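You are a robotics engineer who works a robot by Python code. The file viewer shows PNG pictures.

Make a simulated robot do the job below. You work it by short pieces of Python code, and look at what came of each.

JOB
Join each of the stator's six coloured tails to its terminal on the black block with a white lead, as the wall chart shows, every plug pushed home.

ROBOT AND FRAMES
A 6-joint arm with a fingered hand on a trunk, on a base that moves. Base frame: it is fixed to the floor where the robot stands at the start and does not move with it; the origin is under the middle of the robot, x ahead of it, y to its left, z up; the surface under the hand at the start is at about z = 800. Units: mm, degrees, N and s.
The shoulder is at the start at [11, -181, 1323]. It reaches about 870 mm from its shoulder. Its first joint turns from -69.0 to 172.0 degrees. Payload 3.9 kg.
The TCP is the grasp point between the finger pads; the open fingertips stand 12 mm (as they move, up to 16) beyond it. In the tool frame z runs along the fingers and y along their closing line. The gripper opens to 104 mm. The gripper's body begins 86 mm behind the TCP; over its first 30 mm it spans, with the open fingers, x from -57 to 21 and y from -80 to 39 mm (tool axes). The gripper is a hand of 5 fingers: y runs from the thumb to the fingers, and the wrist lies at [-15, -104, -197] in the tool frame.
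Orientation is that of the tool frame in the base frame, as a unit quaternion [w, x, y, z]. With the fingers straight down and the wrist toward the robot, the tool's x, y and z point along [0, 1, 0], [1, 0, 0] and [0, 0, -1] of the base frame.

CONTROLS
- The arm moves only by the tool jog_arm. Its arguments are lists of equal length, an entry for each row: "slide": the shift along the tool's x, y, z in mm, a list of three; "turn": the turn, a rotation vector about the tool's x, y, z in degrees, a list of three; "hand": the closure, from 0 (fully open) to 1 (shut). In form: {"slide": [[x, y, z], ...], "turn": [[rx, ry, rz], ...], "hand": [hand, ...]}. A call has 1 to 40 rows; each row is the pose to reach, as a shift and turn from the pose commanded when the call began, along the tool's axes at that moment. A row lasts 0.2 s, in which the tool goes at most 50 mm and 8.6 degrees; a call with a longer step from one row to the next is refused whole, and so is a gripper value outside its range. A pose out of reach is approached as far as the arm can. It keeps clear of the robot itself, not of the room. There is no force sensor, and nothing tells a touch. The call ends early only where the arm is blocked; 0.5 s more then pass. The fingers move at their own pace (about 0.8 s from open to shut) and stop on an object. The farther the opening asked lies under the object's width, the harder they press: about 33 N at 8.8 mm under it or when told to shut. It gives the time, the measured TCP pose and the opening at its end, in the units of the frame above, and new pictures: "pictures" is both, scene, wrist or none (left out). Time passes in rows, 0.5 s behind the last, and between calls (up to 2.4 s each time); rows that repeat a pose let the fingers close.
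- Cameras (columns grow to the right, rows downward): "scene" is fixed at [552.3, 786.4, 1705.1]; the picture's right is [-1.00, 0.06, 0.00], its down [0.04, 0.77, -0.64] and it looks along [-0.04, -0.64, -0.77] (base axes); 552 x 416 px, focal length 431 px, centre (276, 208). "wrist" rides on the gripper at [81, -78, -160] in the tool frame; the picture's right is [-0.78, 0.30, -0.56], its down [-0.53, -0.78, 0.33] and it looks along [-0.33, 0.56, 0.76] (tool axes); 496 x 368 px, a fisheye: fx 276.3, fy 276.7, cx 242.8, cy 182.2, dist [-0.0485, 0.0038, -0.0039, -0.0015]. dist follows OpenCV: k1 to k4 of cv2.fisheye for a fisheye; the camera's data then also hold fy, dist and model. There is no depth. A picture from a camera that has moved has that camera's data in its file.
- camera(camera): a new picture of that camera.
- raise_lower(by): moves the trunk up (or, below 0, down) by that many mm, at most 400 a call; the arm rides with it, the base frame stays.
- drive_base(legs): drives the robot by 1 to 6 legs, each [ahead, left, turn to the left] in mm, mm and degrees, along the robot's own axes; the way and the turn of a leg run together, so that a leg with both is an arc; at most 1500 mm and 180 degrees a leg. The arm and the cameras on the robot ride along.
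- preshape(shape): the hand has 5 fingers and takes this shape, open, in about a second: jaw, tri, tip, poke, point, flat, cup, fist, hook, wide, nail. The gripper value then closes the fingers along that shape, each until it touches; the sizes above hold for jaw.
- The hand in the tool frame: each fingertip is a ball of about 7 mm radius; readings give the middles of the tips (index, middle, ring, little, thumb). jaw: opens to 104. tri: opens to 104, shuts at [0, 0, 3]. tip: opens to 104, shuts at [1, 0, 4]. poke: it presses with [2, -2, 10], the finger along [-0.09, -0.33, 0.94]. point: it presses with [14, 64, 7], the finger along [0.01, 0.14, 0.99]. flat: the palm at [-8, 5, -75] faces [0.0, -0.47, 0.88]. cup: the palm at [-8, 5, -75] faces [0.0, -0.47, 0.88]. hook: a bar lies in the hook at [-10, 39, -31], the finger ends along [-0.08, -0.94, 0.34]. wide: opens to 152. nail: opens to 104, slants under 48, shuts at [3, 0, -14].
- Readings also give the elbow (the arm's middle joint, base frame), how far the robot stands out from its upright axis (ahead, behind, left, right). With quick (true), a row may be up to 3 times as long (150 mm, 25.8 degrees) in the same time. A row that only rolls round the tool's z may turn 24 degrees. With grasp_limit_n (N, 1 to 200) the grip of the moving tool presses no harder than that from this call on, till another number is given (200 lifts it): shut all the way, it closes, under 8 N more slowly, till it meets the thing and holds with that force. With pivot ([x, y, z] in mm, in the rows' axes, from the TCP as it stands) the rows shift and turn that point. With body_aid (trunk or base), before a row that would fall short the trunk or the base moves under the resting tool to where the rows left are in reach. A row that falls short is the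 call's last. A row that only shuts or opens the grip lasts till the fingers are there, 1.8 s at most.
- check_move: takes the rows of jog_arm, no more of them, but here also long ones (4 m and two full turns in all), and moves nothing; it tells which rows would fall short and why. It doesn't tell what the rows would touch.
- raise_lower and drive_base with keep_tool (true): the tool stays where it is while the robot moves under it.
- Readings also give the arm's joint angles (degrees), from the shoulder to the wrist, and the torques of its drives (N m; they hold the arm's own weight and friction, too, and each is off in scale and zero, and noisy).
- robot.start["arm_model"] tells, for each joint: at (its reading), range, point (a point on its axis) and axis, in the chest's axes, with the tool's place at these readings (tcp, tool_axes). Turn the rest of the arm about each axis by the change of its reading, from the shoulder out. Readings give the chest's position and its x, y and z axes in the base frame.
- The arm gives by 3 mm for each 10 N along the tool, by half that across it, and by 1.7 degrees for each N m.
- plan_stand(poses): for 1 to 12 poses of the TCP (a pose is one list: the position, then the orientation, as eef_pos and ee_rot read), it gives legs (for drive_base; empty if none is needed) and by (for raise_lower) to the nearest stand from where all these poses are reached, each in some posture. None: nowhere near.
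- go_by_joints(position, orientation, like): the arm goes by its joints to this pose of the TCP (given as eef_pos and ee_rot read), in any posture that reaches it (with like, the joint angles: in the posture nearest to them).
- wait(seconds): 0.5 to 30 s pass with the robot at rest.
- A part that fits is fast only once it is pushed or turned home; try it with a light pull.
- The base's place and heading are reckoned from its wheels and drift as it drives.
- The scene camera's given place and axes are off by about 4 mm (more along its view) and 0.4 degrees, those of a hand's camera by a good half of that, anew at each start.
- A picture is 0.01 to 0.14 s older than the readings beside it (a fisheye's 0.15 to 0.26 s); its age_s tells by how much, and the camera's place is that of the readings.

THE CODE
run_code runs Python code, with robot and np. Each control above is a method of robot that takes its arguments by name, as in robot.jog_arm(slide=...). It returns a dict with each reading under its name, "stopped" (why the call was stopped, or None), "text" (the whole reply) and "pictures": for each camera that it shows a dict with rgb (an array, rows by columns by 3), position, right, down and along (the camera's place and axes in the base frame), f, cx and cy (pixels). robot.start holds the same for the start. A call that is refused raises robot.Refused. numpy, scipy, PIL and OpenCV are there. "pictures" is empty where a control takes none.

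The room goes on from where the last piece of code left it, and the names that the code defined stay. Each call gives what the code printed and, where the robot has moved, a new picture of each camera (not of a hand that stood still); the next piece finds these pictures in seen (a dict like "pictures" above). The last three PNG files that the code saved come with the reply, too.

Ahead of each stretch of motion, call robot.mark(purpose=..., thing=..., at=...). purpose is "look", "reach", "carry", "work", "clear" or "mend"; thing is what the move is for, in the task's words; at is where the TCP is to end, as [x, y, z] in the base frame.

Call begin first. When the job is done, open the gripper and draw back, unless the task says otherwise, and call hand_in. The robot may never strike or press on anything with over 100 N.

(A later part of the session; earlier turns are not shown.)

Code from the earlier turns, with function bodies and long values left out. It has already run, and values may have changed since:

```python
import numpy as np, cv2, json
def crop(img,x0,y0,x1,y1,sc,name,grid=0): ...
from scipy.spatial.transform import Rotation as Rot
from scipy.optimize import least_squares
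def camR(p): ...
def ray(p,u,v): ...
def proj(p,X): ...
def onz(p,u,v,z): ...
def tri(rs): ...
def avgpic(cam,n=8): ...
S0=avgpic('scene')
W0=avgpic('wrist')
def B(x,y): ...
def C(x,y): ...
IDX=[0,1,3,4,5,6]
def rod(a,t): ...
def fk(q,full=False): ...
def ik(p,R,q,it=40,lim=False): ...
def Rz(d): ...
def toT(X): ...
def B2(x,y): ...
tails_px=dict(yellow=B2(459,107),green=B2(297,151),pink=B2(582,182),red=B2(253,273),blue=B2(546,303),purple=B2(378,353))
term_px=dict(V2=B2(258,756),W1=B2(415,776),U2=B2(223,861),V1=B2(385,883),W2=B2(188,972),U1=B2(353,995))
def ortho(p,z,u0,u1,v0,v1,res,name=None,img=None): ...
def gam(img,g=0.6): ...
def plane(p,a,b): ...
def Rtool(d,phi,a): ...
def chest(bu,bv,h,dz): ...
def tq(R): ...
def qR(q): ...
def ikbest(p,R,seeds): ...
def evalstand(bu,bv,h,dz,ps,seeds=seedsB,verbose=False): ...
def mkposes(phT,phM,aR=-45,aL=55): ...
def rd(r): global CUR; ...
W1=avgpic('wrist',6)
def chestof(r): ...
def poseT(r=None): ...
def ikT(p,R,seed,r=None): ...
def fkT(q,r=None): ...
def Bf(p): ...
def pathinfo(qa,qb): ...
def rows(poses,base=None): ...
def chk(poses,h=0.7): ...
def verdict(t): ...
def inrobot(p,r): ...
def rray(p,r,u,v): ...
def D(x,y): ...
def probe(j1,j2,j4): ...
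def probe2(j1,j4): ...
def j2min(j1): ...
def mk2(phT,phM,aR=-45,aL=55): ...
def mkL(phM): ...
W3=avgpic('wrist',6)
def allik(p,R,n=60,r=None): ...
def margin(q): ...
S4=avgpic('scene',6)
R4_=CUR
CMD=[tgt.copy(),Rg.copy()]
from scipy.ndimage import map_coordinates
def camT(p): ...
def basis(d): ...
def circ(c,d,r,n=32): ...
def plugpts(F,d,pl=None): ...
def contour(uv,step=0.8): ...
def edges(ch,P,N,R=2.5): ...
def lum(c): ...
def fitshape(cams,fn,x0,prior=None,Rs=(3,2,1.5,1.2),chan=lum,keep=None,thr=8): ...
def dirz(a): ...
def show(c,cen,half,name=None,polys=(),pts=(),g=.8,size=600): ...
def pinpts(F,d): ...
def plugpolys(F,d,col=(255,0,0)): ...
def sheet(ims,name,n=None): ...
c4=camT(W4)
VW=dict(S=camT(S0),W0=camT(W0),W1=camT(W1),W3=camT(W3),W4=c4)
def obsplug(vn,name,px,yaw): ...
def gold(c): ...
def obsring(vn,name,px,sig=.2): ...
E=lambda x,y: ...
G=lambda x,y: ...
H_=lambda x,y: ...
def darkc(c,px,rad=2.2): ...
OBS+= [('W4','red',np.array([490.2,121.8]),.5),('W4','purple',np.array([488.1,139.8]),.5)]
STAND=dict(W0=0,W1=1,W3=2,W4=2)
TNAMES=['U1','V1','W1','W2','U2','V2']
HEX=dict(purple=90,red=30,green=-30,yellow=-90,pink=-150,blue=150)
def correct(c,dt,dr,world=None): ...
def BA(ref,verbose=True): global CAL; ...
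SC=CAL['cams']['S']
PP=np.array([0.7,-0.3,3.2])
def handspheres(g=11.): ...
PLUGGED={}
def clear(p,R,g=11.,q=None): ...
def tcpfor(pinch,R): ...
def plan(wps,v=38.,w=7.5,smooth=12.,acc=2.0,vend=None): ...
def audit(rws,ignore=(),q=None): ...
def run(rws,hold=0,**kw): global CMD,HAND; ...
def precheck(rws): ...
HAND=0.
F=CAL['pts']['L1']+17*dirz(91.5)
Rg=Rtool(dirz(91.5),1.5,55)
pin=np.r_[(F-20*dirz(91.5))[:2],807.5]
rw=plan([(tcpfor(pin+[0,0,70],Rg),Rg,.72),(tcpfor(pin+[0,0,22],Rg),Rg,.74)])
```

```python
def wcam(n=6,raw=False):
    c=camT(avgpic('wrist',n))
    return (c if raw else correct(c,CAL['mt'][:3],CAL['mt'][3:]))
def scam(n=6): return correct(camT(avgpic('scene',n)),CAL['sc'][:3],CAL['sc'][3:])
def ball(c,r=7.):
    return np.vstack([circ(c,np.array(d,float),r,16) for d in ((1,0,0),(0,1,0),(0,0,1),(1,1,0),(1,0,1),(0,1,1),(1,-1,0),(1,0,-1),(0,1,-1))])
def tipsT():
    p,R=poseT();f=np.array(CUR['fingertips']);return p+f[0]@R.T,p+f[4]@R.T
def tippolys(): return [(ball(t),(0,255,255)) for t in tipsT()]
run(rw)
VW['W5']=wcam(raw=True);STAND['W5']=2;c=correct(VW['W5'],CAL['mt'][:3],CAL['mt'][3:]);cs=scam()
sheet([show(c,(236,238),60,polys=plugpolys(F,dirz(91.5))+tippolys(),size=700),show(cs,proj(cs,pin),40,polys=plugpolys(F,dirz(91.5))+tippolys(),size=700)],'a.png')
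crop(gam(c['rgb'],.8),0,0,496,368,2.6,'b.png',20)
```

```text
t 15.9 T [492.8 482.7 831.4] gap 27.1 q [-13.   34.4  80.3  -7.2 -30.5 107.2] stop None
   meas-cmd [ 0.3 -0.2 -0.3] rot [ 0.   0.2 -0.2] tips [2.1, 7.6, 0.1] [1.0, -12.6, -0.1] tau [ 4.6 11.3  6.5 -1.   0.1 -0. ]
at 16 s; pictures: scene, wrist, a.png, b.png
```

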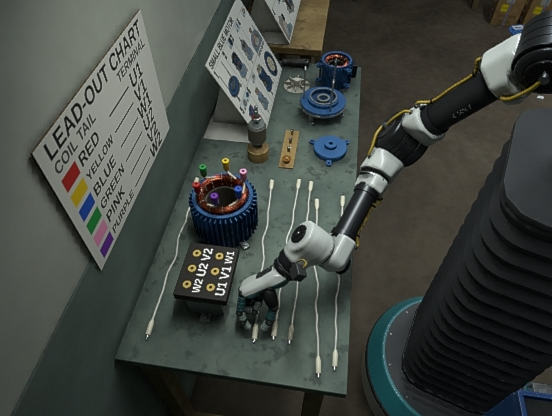

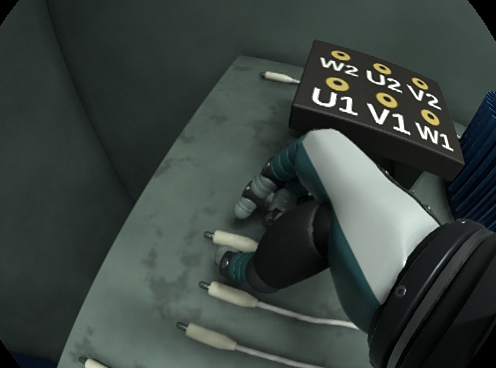

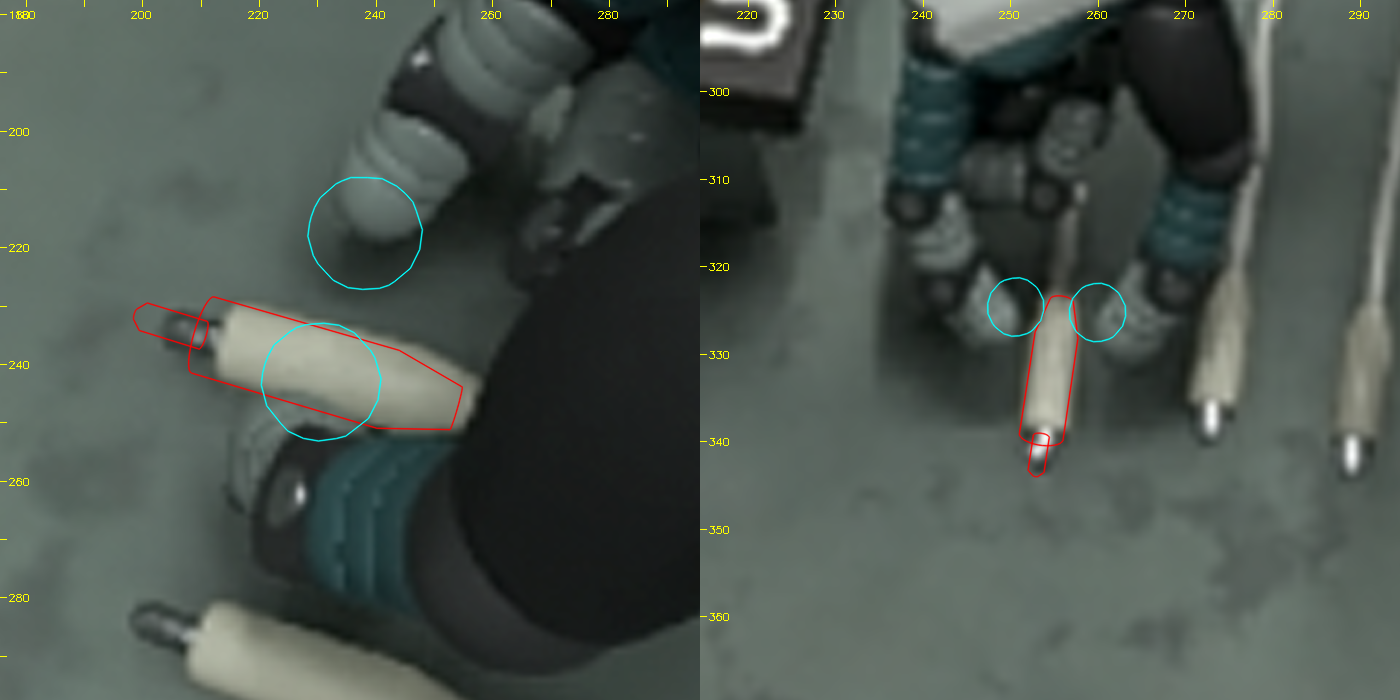

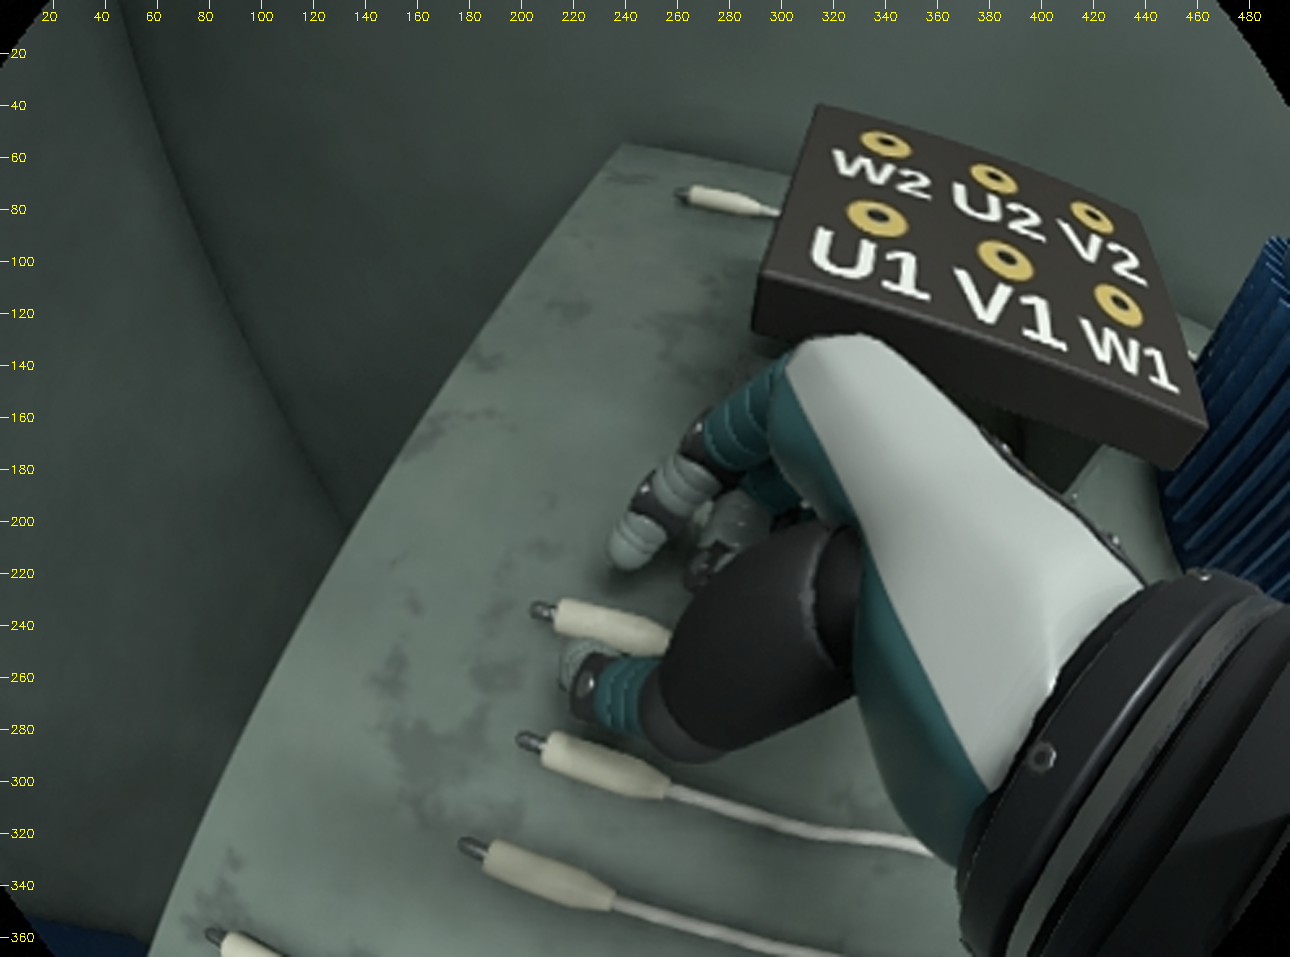

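```python
for k,v in dict(W2=E(886,143),U2=E(994,178),V2=E(1092,216),U1=E(877,218),V1=E(1005,260),W1=E(1118,304)).items(): obsring('W5',k,v)
for n,a,y in [('L1',E(610,624),92),('L2',E(604,764),90),('L3',E(548,874),90),('L0',E(722,201),90)]: obsplug('W5',n,a,y)
OBS=[o for o in OBS if not(o[0]=='S' and o[1]=='L5')]
BA(2)
for k,v in CAL['pts'].items(): print(k,v)
c=correct(VW['W5'],CAL['mt'][:3],CAL['mt'][3:])
print(robot.camera(camera='wrist')['text'][:600])
print(chk([(CMD[0],CMD[1])],h=HAND)['text'])
p,R=poseT()
ft=np.array(robot.check_move(slide=[[0,0,0]],turn=[[0,0,0]],hand=[HAND])['fingertips at the last pose, as now bent (base frame)']);print((toT(ft)-CMD[0])@CMD[1])
```

```text
W5 W2 [657.5 439.7   9.3] [0.1 0.5] 0.13 [51]
W5 U2 [656.9 397.9   9.2] [0.1 0.3] 0.13 [52]
W5 V2 [656.1 356.3   9.3] [0.1 0.5] 0.08 [49]
W5 U1 [602.8 440.5   9.2] [0.2 0.1] 0.13 [65]
W5 V1 [602.1 398.7   9.2] [0.4 0.1] 0.1 [64]
W5 W1 [601.4 357.1   9.3] [0.4 0.4] 0.07 [60]
W5 L1 [496.4 486.8  92.7] [1.1 1.8] 0.35 [100]
W5 L2 [454.  474.8  89.1] [-0.   1.5] 0.25 [128]
W5 L3 [417.3 478.8  89.8] [-0.6  1.8] 0.19 [130]
W5 L0 [733.6 509.9  93. ] [0.5 0.1] 0.39 [57]
sc [-5.01 -8.14  4.38  0.24  0.19  0.55] +- [4.23 4.   2.5  0.21 0.25 0.18]
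mt [ 0.39  3.35  0.17 -0.26  0.05  0.01] +- [1.01 1.34 2.35 0.11 0.14 0.15]
zp [804.39] +- [2.36]
blk [617.17 400.43 897.79  -0.77  39.98  51.92] +- [1.8  1.29 2.27 0.22 0.15 0.27]
hex [616.54 200.8  983.65  -0.85  56.8 ] +- [1.92 1.67 2.26 0.3  0.3 ]
('st', 0) [ 0.85 -1.29 -0.36] +- [2.28 2.78 0.24]
('st', 1) [ 0.33  0.12 -0.18] +- [1.35 2.07 0.18]
W1 [ 0.    0.    0.19  0.01 -0.01 -0.01] +- [0.4  0.4  0.39 0.11 0.11 0.12]
W3 [-0.01 -0.06 -0.03 -0.11  0.03  0.1 ] +- [0.4  0.4  0.39 0.13 0.1  0.12]
W4 [ 0.21 -0.7  -0.17 -0.09 -0.03 -0.07] +- [0.36 0.68 0.35 0.11 0.1  0.09]
W5 [-0.23  1.35 -0.03  0.06  0.03 -0.04] +- [0.37 0.72 0.37 0.1  0.1  0.09]
big [] rms 0.4090305665078441
L0 [725.4 508.4 804.4]
L1 [492.2 486.4 804.4]
L2 [450.2 474.4 804.4]
L3 [413.9 478.4 804.4]
L4 [348.6 540.7 804.4]
L5 [314.9 521.6 804.4]
R1 [520.5  44.9 804.4]
R2 [444.5  32.2 804.4]
R3 [409.   37.1 804.4]
R4 [386.4  99.4 804.4]
R5 [316.7  79.  804.4]
U1 [591.8 440.8 897.8]
V1 [591.2 400.8 897.8]
W1 [590.7 360.8 897.8]
W2 [643.7 440.1 897.8]
U2 [643.1 400.1 897.8]
V2 [642.6 360.1 897.8]
purple [617.4 257.6 983.7]
red [666.2 228.4 983.7]
green [665.3 171.7 983.7]
yellow [615.7 144.  983.7]
pink [567.  173.2 983.6]
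blue [567.7 229.9 983.6]
taken
every row is in reach
fingertips at the last pose, as now bent (base frame): [[588.0, 373.0, 833.0], [570.0, 339.0, 867.0], [564.0, 322.0, 864.0], [561.0, 310.0, 863.0], [568.0, 376.0, 832.0]]
[[  1.9   7.7  -0.2]
 [ -8.6  -4.  -49.1]
 [-24.9  -6.9 -56.9]
 [-35.6  -7.7 -63.1]
 [  0.8 -12.5   0.2]]
at 16 s; pictures: scene, wrist
```

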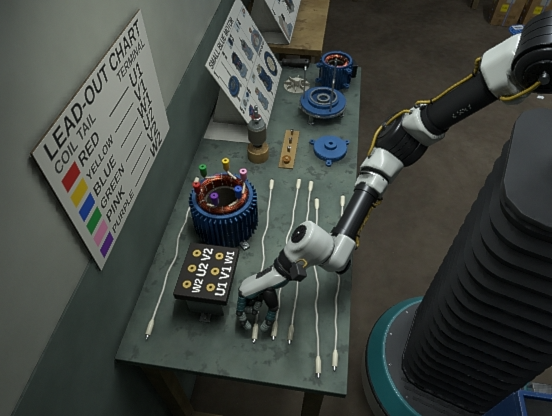

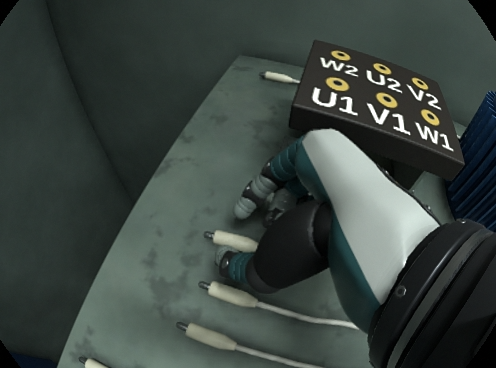

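```python
def tp(r,f=None):
    p,R=poseT(r);f=np.array(r['fingertips'] if f is None else f);return [(ball(p+x@R.T),(0,255,255)) for x in f]
c4c=CAL['cams']['W4'];c5c=CAL['cams']['W5'];SC=CAL['cams']['S'];s4=dict(SC,rgb=S4['rgb']);s5=dict(SC,rgb=cs['rgb'])
alt=[(a,(255,0,0)) for a,b in tp(CUR,[[1,20.5,3],[1,-20.5,3]])]
sheet([show(c4c,(265,175),32,polys=tp(R4_),size=500,g=.6),show(c4c,(215,305),32,polys=tp(R4_),size=500,g=.6),show(s4,(268,298),42,polys=tp(R4_),size=500,g=.6),
show(c5c,(250,210),32,polys=tp(CUR)+alt,size=500,g=.6),show(c5c,(232,255),32,polys=tp(CUR)+alt,size=500,g=.6),show(s5,(256,320),25,polys=tp(CUR)+alt,size=500,g=.6)],'a.png',3)
print(CUR['text'])
```

```text
time: 15.9
eef_pos: [580.4, 372.7, 831.4]
ee_rot: [-0.194, 0.733, 0.61, 0.23]
finger_gap: 27.1
shape: tip
fingertips: [[2.1, 7.6, 0.1], [-9.3, -4.2, -49.1], [-25.7, -7.3, -56.4], [-35.5, -8.0, -63.2], [1.0, -12.6, -0.1]]
joint angles: [-13.0, 34.4, 0.0, 80.3, -7.2, -30.5, 107.2]
joint torques: [4.59, 11.29, 0.65, 6.5, -1.02, 0.13, -0.03]
elbow: [230.1, 70.7, 1077.0]
joints allow a turn about the tool's z of: [140.0, -20.0]
trunk travel left (down, up): [-453.0, 4.0]
robot x, y, heading: [-74.7, 275.8, 60.1]
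stands out: [427.0, 317.0, 284.0, 582.0]
chest position: [-86.8, 246.1, 1350.1]
chest axes: [[0.498, 0.8672, 0.0002], [-0.8672, 0.498, 0.0036], [0.003, -0.002, 1.0]]
at 16 s; pictures: a.png
```

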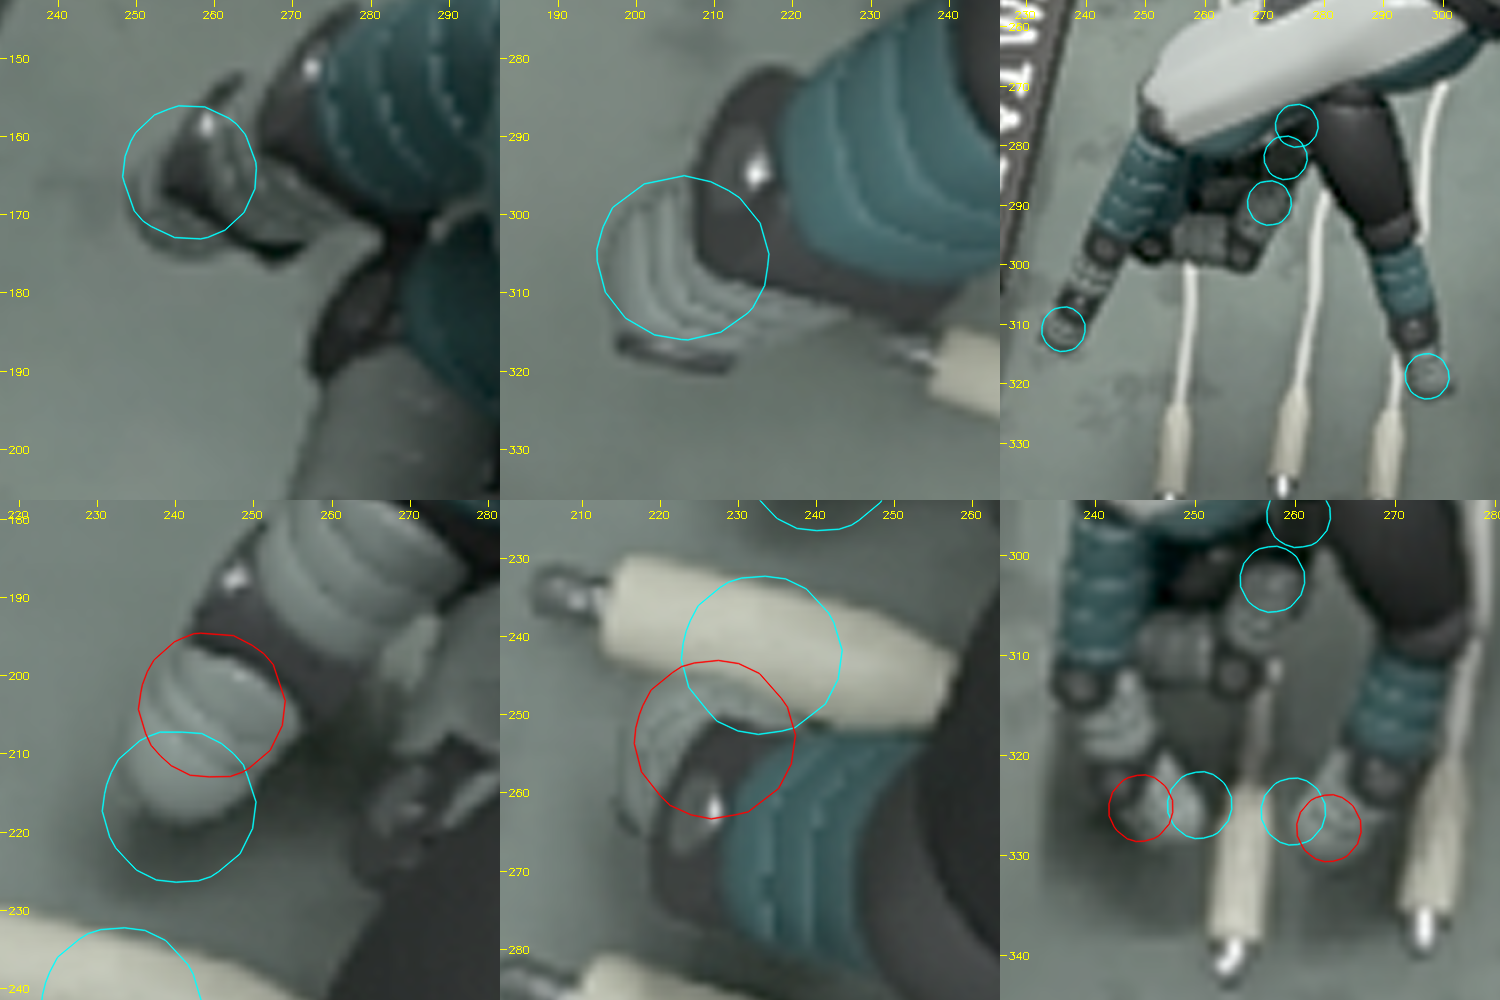

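```python
def rel2cmd(X,isdir=False):
    p,R=poseT();return CMD[1]@R.T@X if isdir else CMD[0]+CMD[1]@R.T@(X-p)
def fitlying(c,M,yaw,z=None,keep=None,Rs=(3,2,1.5,1.2)):
    z=z or CAL['zp']
    x=fitshape([c],lambda x:plugpts(np.r_[x[:2],z]+17*dirz(x[2]),dirz(x[2])),[M[0],M[1],yaw],keep=keep,Rs=Rs)
    print('lying',x,round(fitshape.rms,2),fitshape.n)
    return np.r_[x[:2],z]+17*dirz(x[2]),x[2]
c=correct(VW['W5'],CAL['mt'][:3],CAL['mt'][3:])
F,yaw=fitlying(c,CAL['pts']['L1'],92)
PP=np.array([1.0,-1.5,3.0])
Rg=Rtool(dirz(yaw),yaw-90,55);pin=np.r_[rel2cmd(F-20*dirz(yaw))[:2],808.]
rw=plan([(tcpfor(pin,Rg),Rg,.74)],v=10);audit(rw)
run(rw)
c=wcam();cs=scam()
sheet([show(c,(236,238),45,polys=plugpolys(F,dirz(yaw))+tippolys(),size=700),show(cs,proj(cs,pin),25,polys=plugpolys(F,dirz(yaw))+tippolys(),size=700)],'a.png')
```

```text
lying [492.4 484.7  92.6] 0.32 [99]
5 rows; joint margins [ 53.5  31.7  48.7 156.3  85.7  65.7] end q [-11.   32.7  73.7  -7.7 -24.8 104.9] | near: {'table': (1.0, 'row4', 's0'), 'block': (18.3, 'row4', 's6')}
t 17.5 T [493.8 479.2 812.4] gap 27.1 q [-11.6  33.1  75.2  -7.3 -25.7 104.8] stop None
   meas-cmd [-0.2 -0.2  2.5] rot [0.  0.  0.4] tips [0.3, 19.9, 4.1] [1.0, -21.1, 3.1] tau [ 2.4  9.7  4.2 -0.4 -0.3 -0.2]
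at 17 s; pictures: scene, wrist, a.png
```

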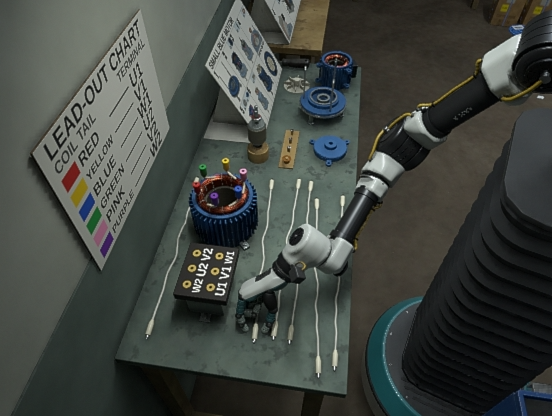

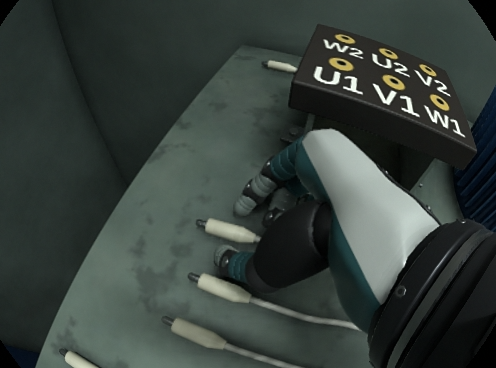

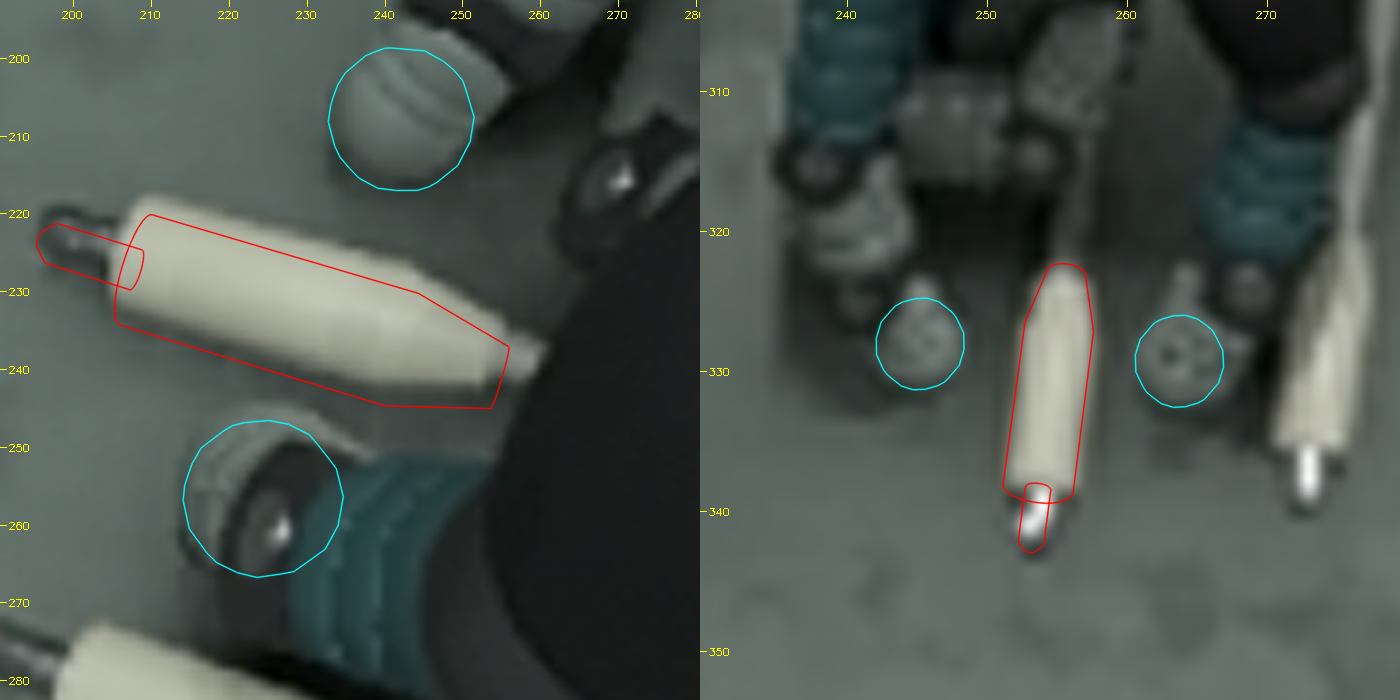

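```python
p1=CMD[0]+[0,0,2.0]
run([(p1,CMD[1],.74),(p1,CMD[1],1.0)],hold=2,grasp_limit_n=20)
c=wcam();cs=scam()
sheet([show(c,(236,238),45,polys=plugpolys(F,dirz(yaw))+tippolys(),size=700),show(cs,proj(cs,pin),25,polys=plugpolys(F,dirz(yaw))+tippolys(),size=700)],'a.png')
```

```text
t 19.1 T [493.6 479.7 811.2] gap 5.9 q [-11.6  33.1  75.6  -6.8 -26.1 104.5] stop None
   meas-cmd [-0.4  0.2 -0.7] rot [-0.   0.2  0.2] tips [1.6, 8.8, 4.3] [1.9, -11.6, 2.6] tau [ 4.7 10.8  4.7 -0.9 -0.  -0.2]
at 19 s; pictures: scene, wrist, a.png
```

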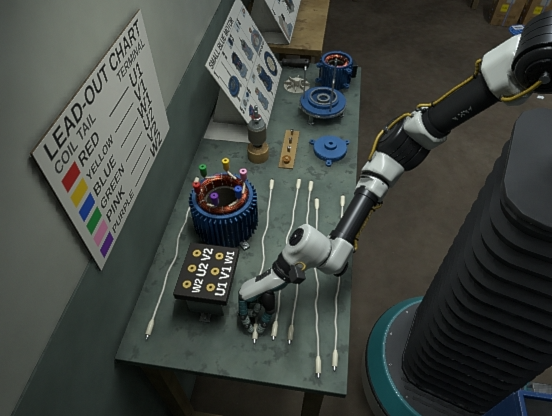

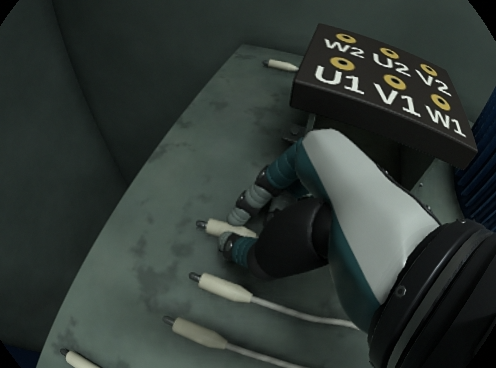

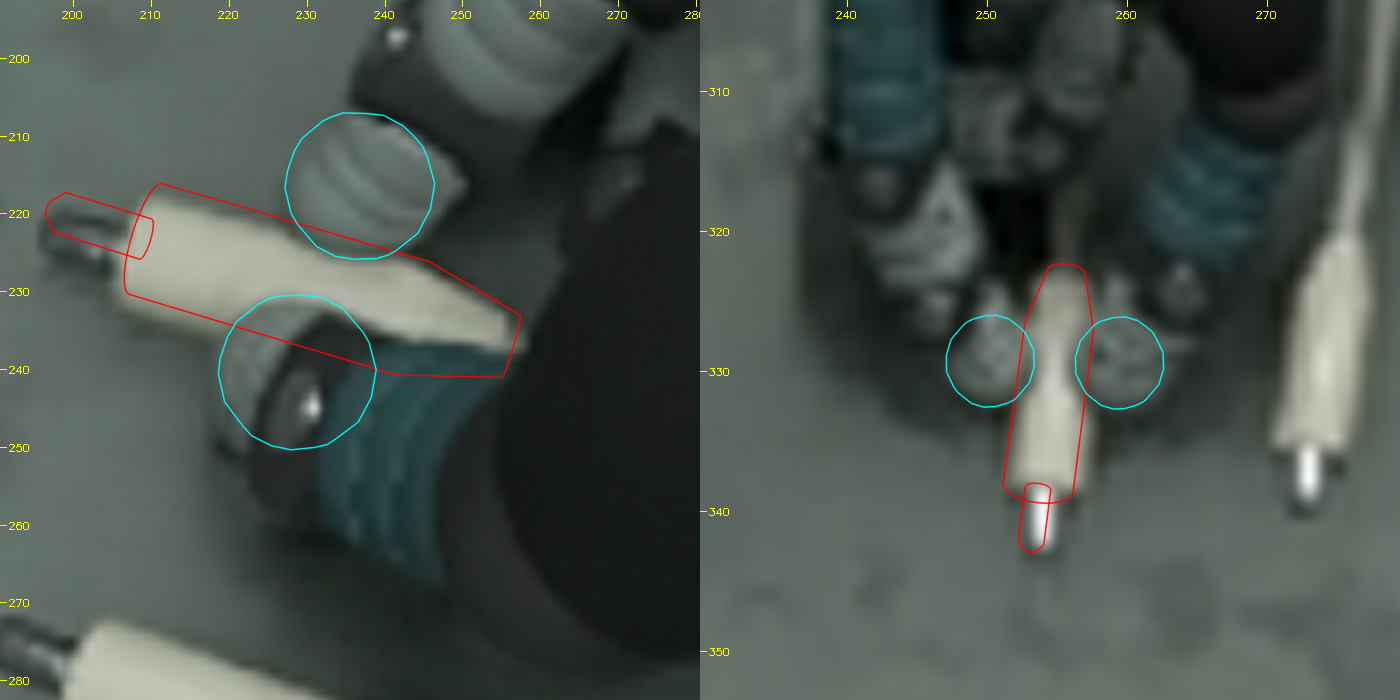

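```python
robot.mark(purpose='carry',thing="first white lead's plug to terminal V2",at=Bf(CAL['pts']['V2']+[0,0,22]))
run(plan([(CMD[0]+[0,0,40],CMD[1],1.0)],v=10))
c=wcam();cs=scam()
F2=F+[0,0,40]
sheet([show(c,(236,238),45,polys=plugpolys(F2,dirz(yaw))+tippolys(),size=700),show(cs,proj(cs,F2),40,polys=plugpolys(F2,dirz(yaw))+tippolys(),size=700)],'a.png')
```

```text
t 21.1 T [491.8 479.7 850.4] gap 0.0 q [-15.7  38.   85.2  -3.4 -32.7 106.5] stop None
   meas-cmd [-2.2  0.3 -1.5] rot [-0.1  0.2  0.1] tips [1.9, 0.5, 3.2] [-5.7, -2.3, 0.9] tau [ 4.4 12.2  5.9 -1.   0.2 -0.1]
at 21 s; pictures: scene, wrist, a.png
```

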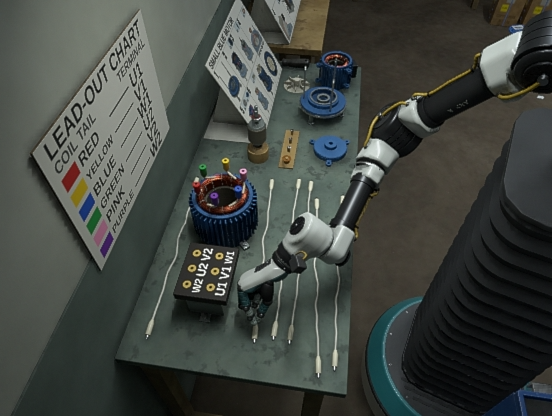

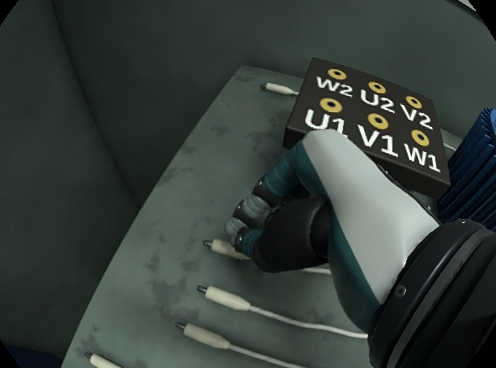

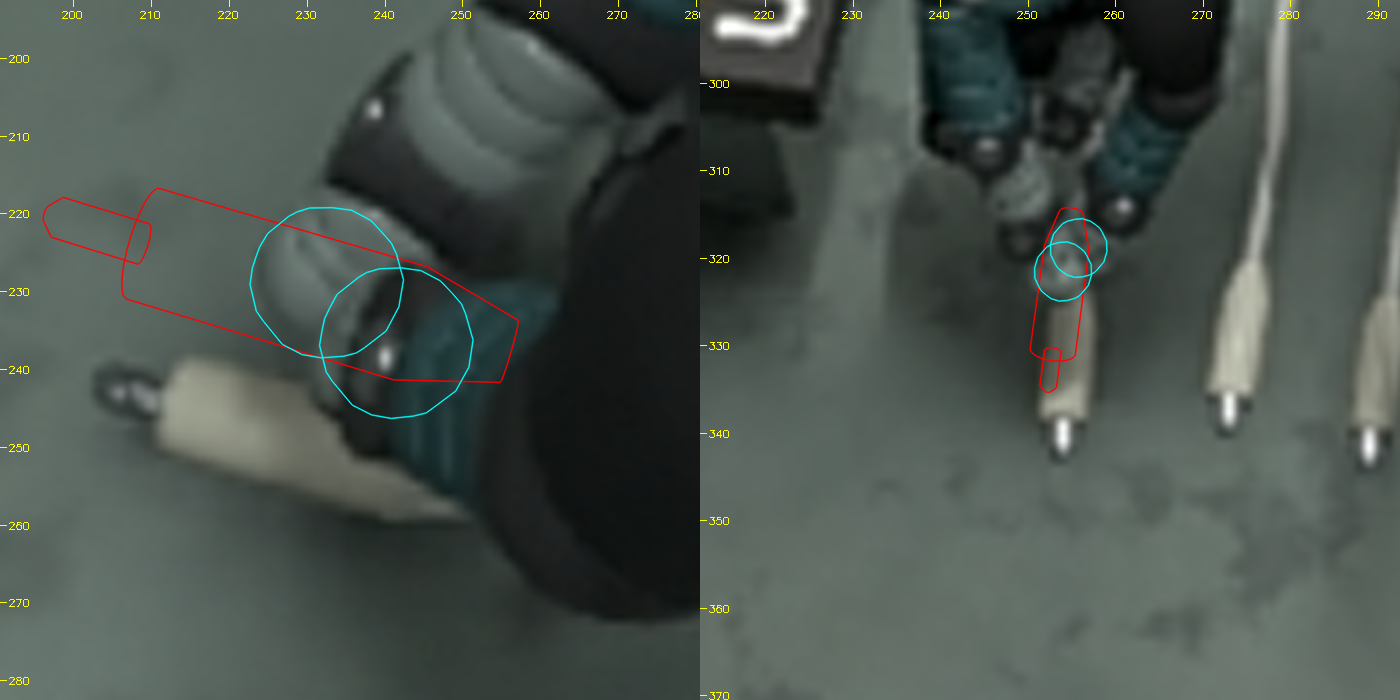

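```python
HIST=[]
_rd=rd
def rd(r):
    HIST.append({k:v for k,v in r.items() if k!='pictures'});return _rd(r)
c=wcam(16);cs=scam(16)
sheet([show(c,(238,236),22,size=700,g=.5),show(cs,(255,316),16,size=700,g=.55),show(c5c,(228,255),20,size=700,g=.5),show(c4c,(208,305),20,size=700,g=.5)],'a.png',2)
print(CUR['fingertips'])
def intool(X,r=None):
    p,R=poseT(r);return R.T@(X-p)
```

```text
[[1.9, 0.5, 3.2], [-9.1, -4.6, -52.5], [-24.9, -7.7, -60.0], [-36.1, -7.9, -65.9], [-5.7, -2.3, 0.9]]
at 21 s; pictures: a.png
```

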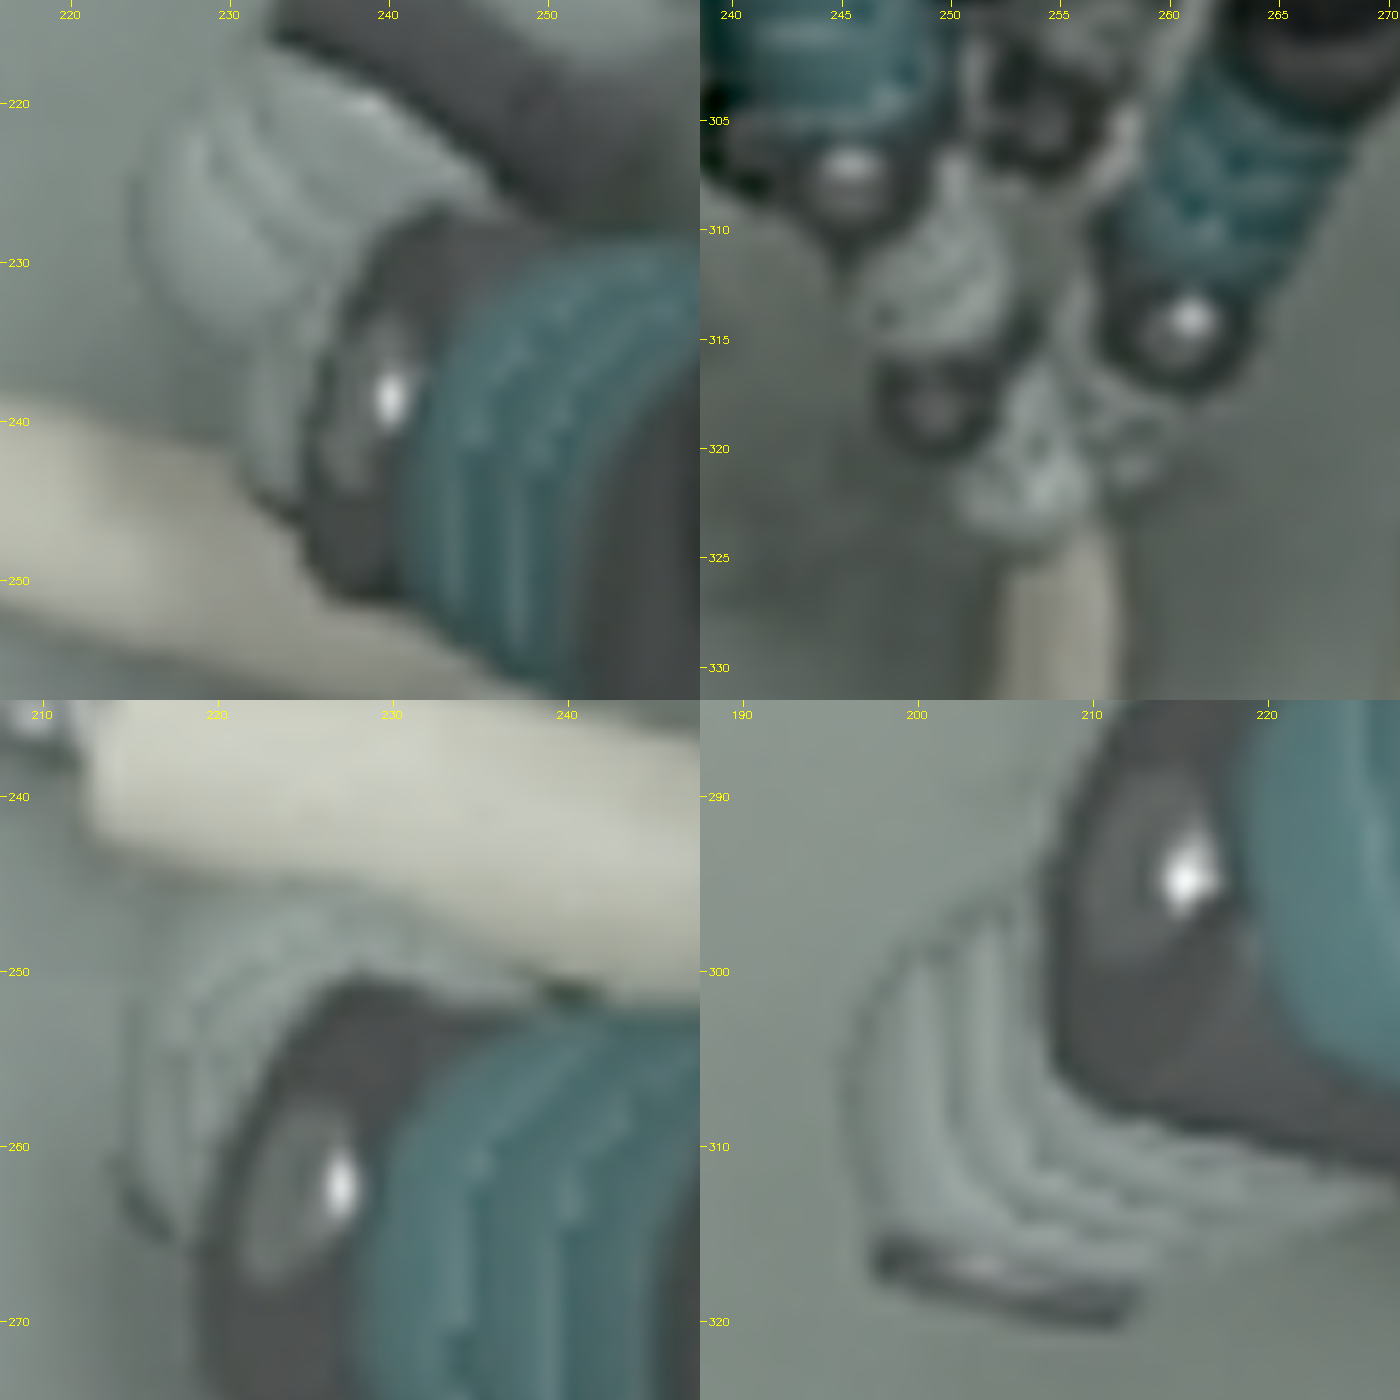

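```python
robot.mark(purpose='mend',thing="first white lead's left plug",at=Bf([492,480,808]))
F,yaw=fitlying(c,CAL['pts']['L1'],90)
def Rroll(R,d,ang): return Rot.from_rotvec(np.radians(ang)*np.asarray(d)).as_matrix()@R
PP=np.array([0.7,-0.6,3.6])
Rg=Rroll(Rtool(dirz(yaw),yaw-90,55),dirz(yaw),-2);print('thumb minus index height',(Rg@np.array([0.7,-41,-1.0]))[2])
pin=np.r_[rel2cmd(F-19*dirz(yaw))[:2],806.]
rw=plan([(tcpfor(pin+[0,0,25],Rg),Rg,.76)],v=8)+[(tcpfor(pin+[0,0,z],Rg),Rg,.76) for z in (16,9,4,1,0)]
run(rw,hold=1)
print(CUR['fingertips'],tipsT())
c=wcam();cs=scam()
sheet([show(c,(236,238),45,polys=plugpolys(F,dirz(yaw))+tippolys(),size=700),show(cs,proj(cs,pin),25,polys=plugpolys(F,dirz(yaw))+tippolys(),size=700)],'a.png')
```

```text
lying [492.5 484.9  92.6] 0.32 [80]
thumb minus index height -0.21096740544770487
t 24.0 T [494.6 479.8 813.5] gap 25.3 q [-11.5  32.4  74.  -13.  -24.4 108.7] stop None
   meas-cmd [-1.  -0.3  4.9] rot [ 0.2 -0.1  0.1] tips [-0.2, 19.2, 3.4] [1.1, -20.5, 3.0] tau [ 3.1  8.5  3.2 -0.6 -0.5 -0.3]
[[-0.2, 19.2, 3.4], [-8.8, -4.1, -47.8], [-25.2, -6.8, -55.8], [-35.4, -7.8, -61.0], [1.1, -20.5, 3.0]] (array([513.8, 482.5, 811.3]), array([474.1, 481.4, 810.9]))
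at 24 s; pictures: scene, wrist, a.png
```

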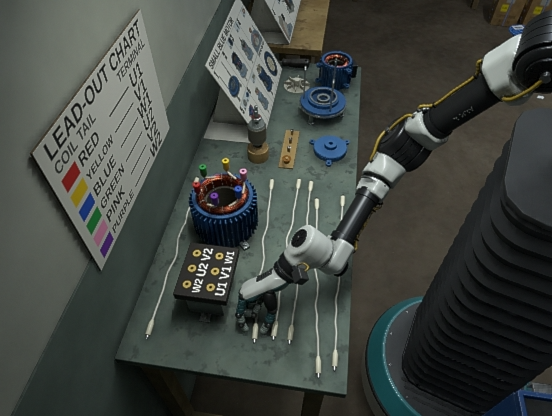

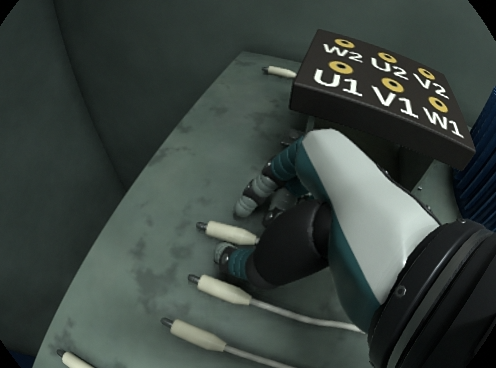

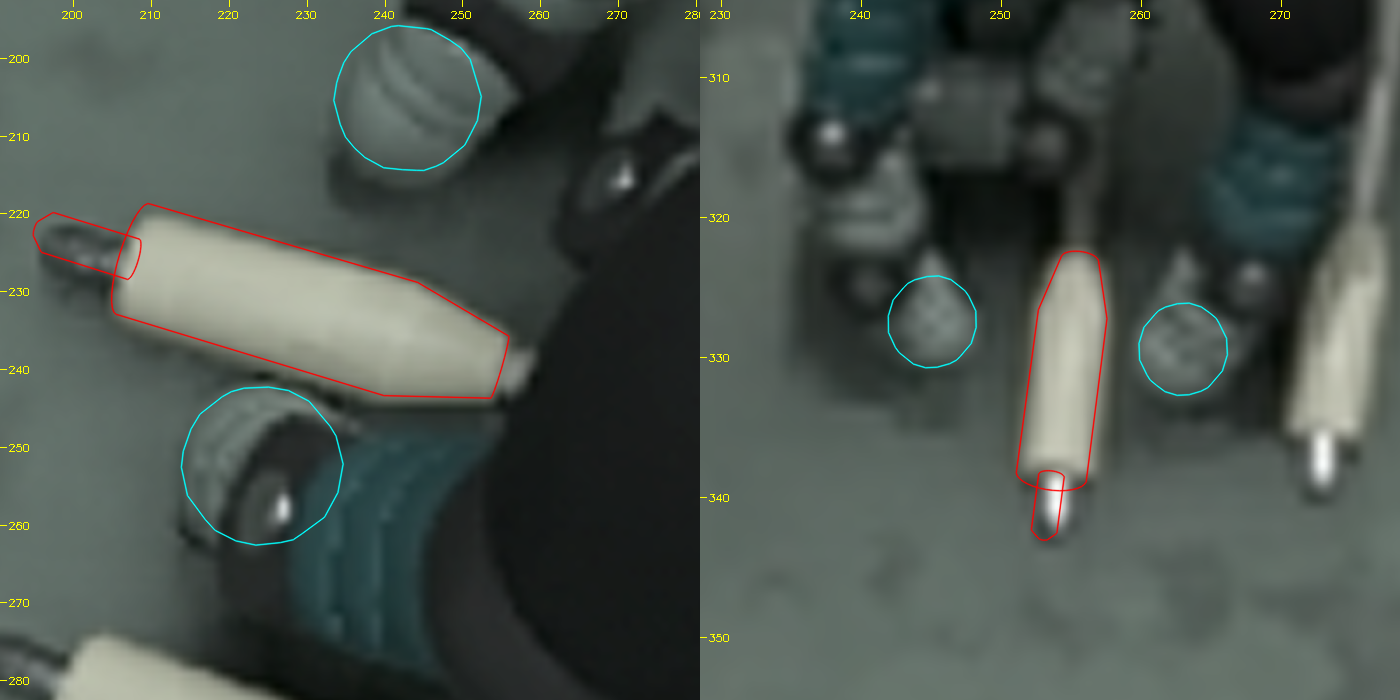

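```python
Rn=Rtool(dirz(yaw),yaw-90,90)
pu=np.r_[(F-17*dirz(yaw))[:2]+[-30,0],845.]
rw=plan([(CMD[0]+[0,0,20],CMD[1],HAND),(pu,Rn,.7)],smooth=6);audit(rw);run(rw)
r=rd(robot.preshape(shape='nail'));print(r['fingertips']);HAND=0.
pd=np.r_[(F-17*dirz(yaw))[:2],822.]
rw=[(pu,Rn,.3),(pu,Rn,.6)]+[(pu+(pd-pu)*t,Rn,h) for t,h in ((.2,.7),(.5,.75),(.8,.77),(1,.77))]
run(rw,hold=2)
print(CUR['fingertips'])
c=wcam(12);cs=scam(12)
sheet([show(c,(250,228),45,polys=plugpolys(F,dirz(yaw))+tp(CUR),size=750,g=.55),show(cs,proj(cs,pd+[0,0,20]),30,polys=plugpolys(F,dirz(yaw))+tp(CUR),size=750,g=.6)],'a.png')
```

```text
8 rows; joint margins [ 54.2  29.1  49.7 152.6  41.9  64.2] end q [  3.2  24.6  82.5 -10.5 -73.1  72.6] | near: {'table': (10.0, 'row0', 's12'), 'block': (19.0, 'row0', 's6')}
t 26.2 T [463.6 485.1 843.9] gap 30.7 q [  2.7  24.7  84.  -10.5 -74.1  72.5] stop None
   meas-cmd [ 1.1  0.2 -1.1] rot [-0.2  0.3  0.2] tips [-0.1, 22.1, 3.7] [0.4, -23.0, 3.0] tau [ 9.3  8.8  6.8 -1.4 -0.1 -0. ]
t 27.1 T [463.5 485.4 843.9] gap 90.8 q [  2.7  24.7  84.  -10.5 -74.   72.5] stop None
[[-0.1, 58.4, 1.4], [-8.8, -4.1, -47.8], [-25.2, -6.8, -55.8], [-35.4, -7.8, -61.0], [-0.8, -59.2, 2.0]]
t 30.2 T [491.1 486.1 822.2] gap 23.3 q [  6.1  25.5  74.1  -9.8 -67.   72.2] stop None
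   meas-cmd [-1.4  1.2  0.2] rot [-0.1  0.2  0.2] tips [1.2, 18.6, -12.9] [1.9, -19.9, -14.8] tau [ 9.  10.4  7.1 -1.2  0.  -0. ]
[[1.2, 18.6, -12.9], [-8.8, -4.1, -47.8], [-24.6, -7.1, -55.1], [-35.4, -7.8, -61.0], [1.9, -19.9, -14.8]]
at 30 s; pictures: scene, wrist, a.png
```

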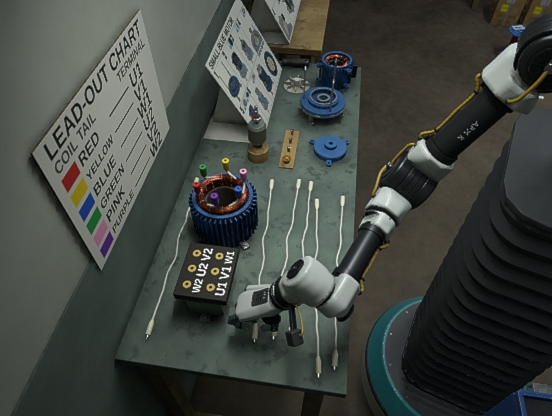

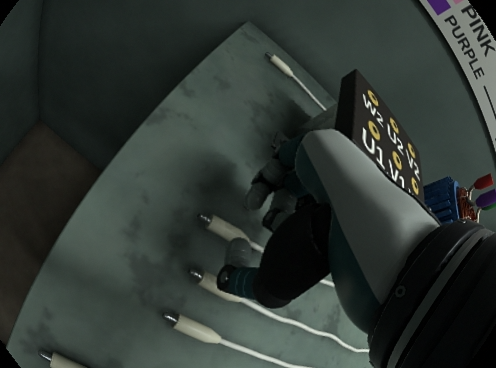

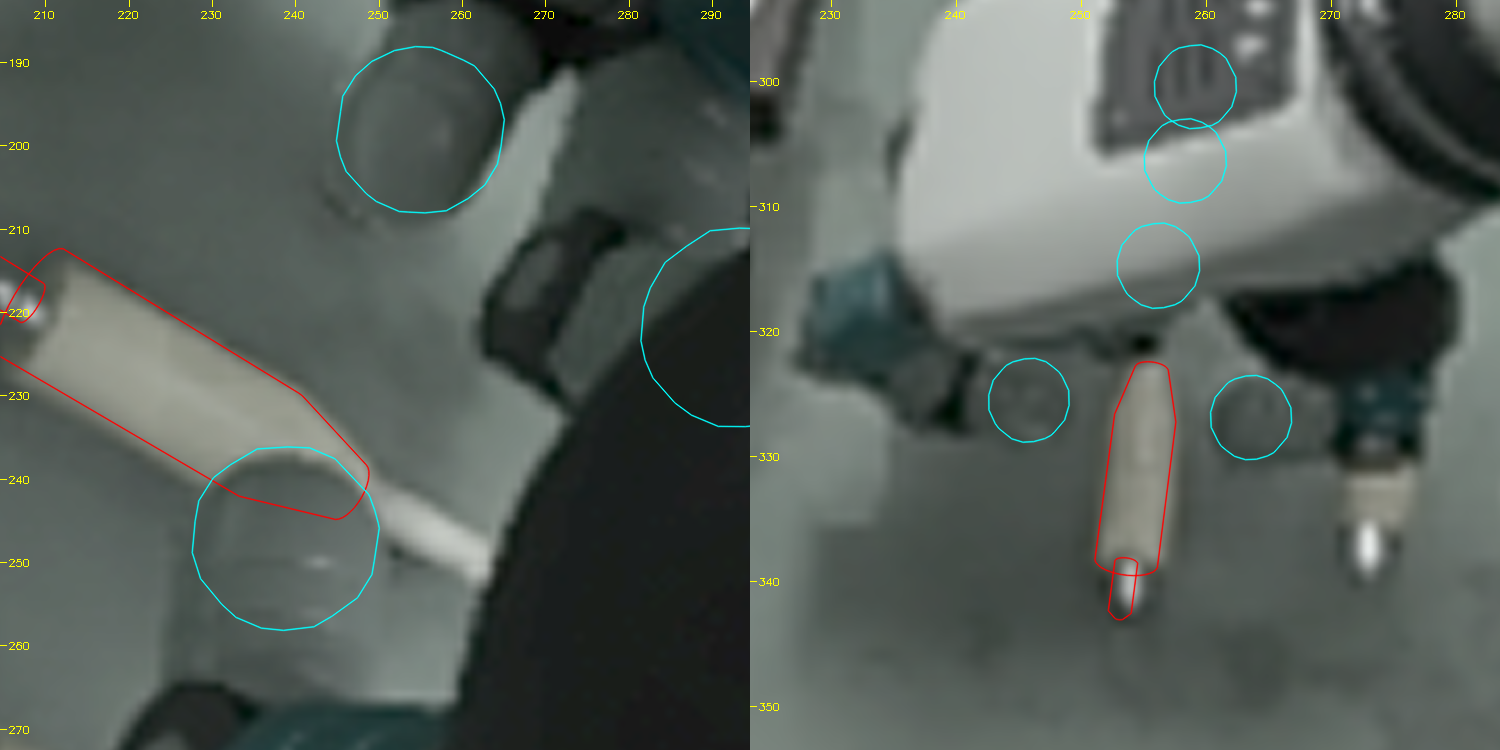

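```python
cN,sN,rN=c,cs,CUR
sheet([show(c,(245,235),75,size=900,g=.5),show(cs,(255,325),32,size=900,g=.5)],'a.png')
```

```text
at 30 s; pictures: a.png
```

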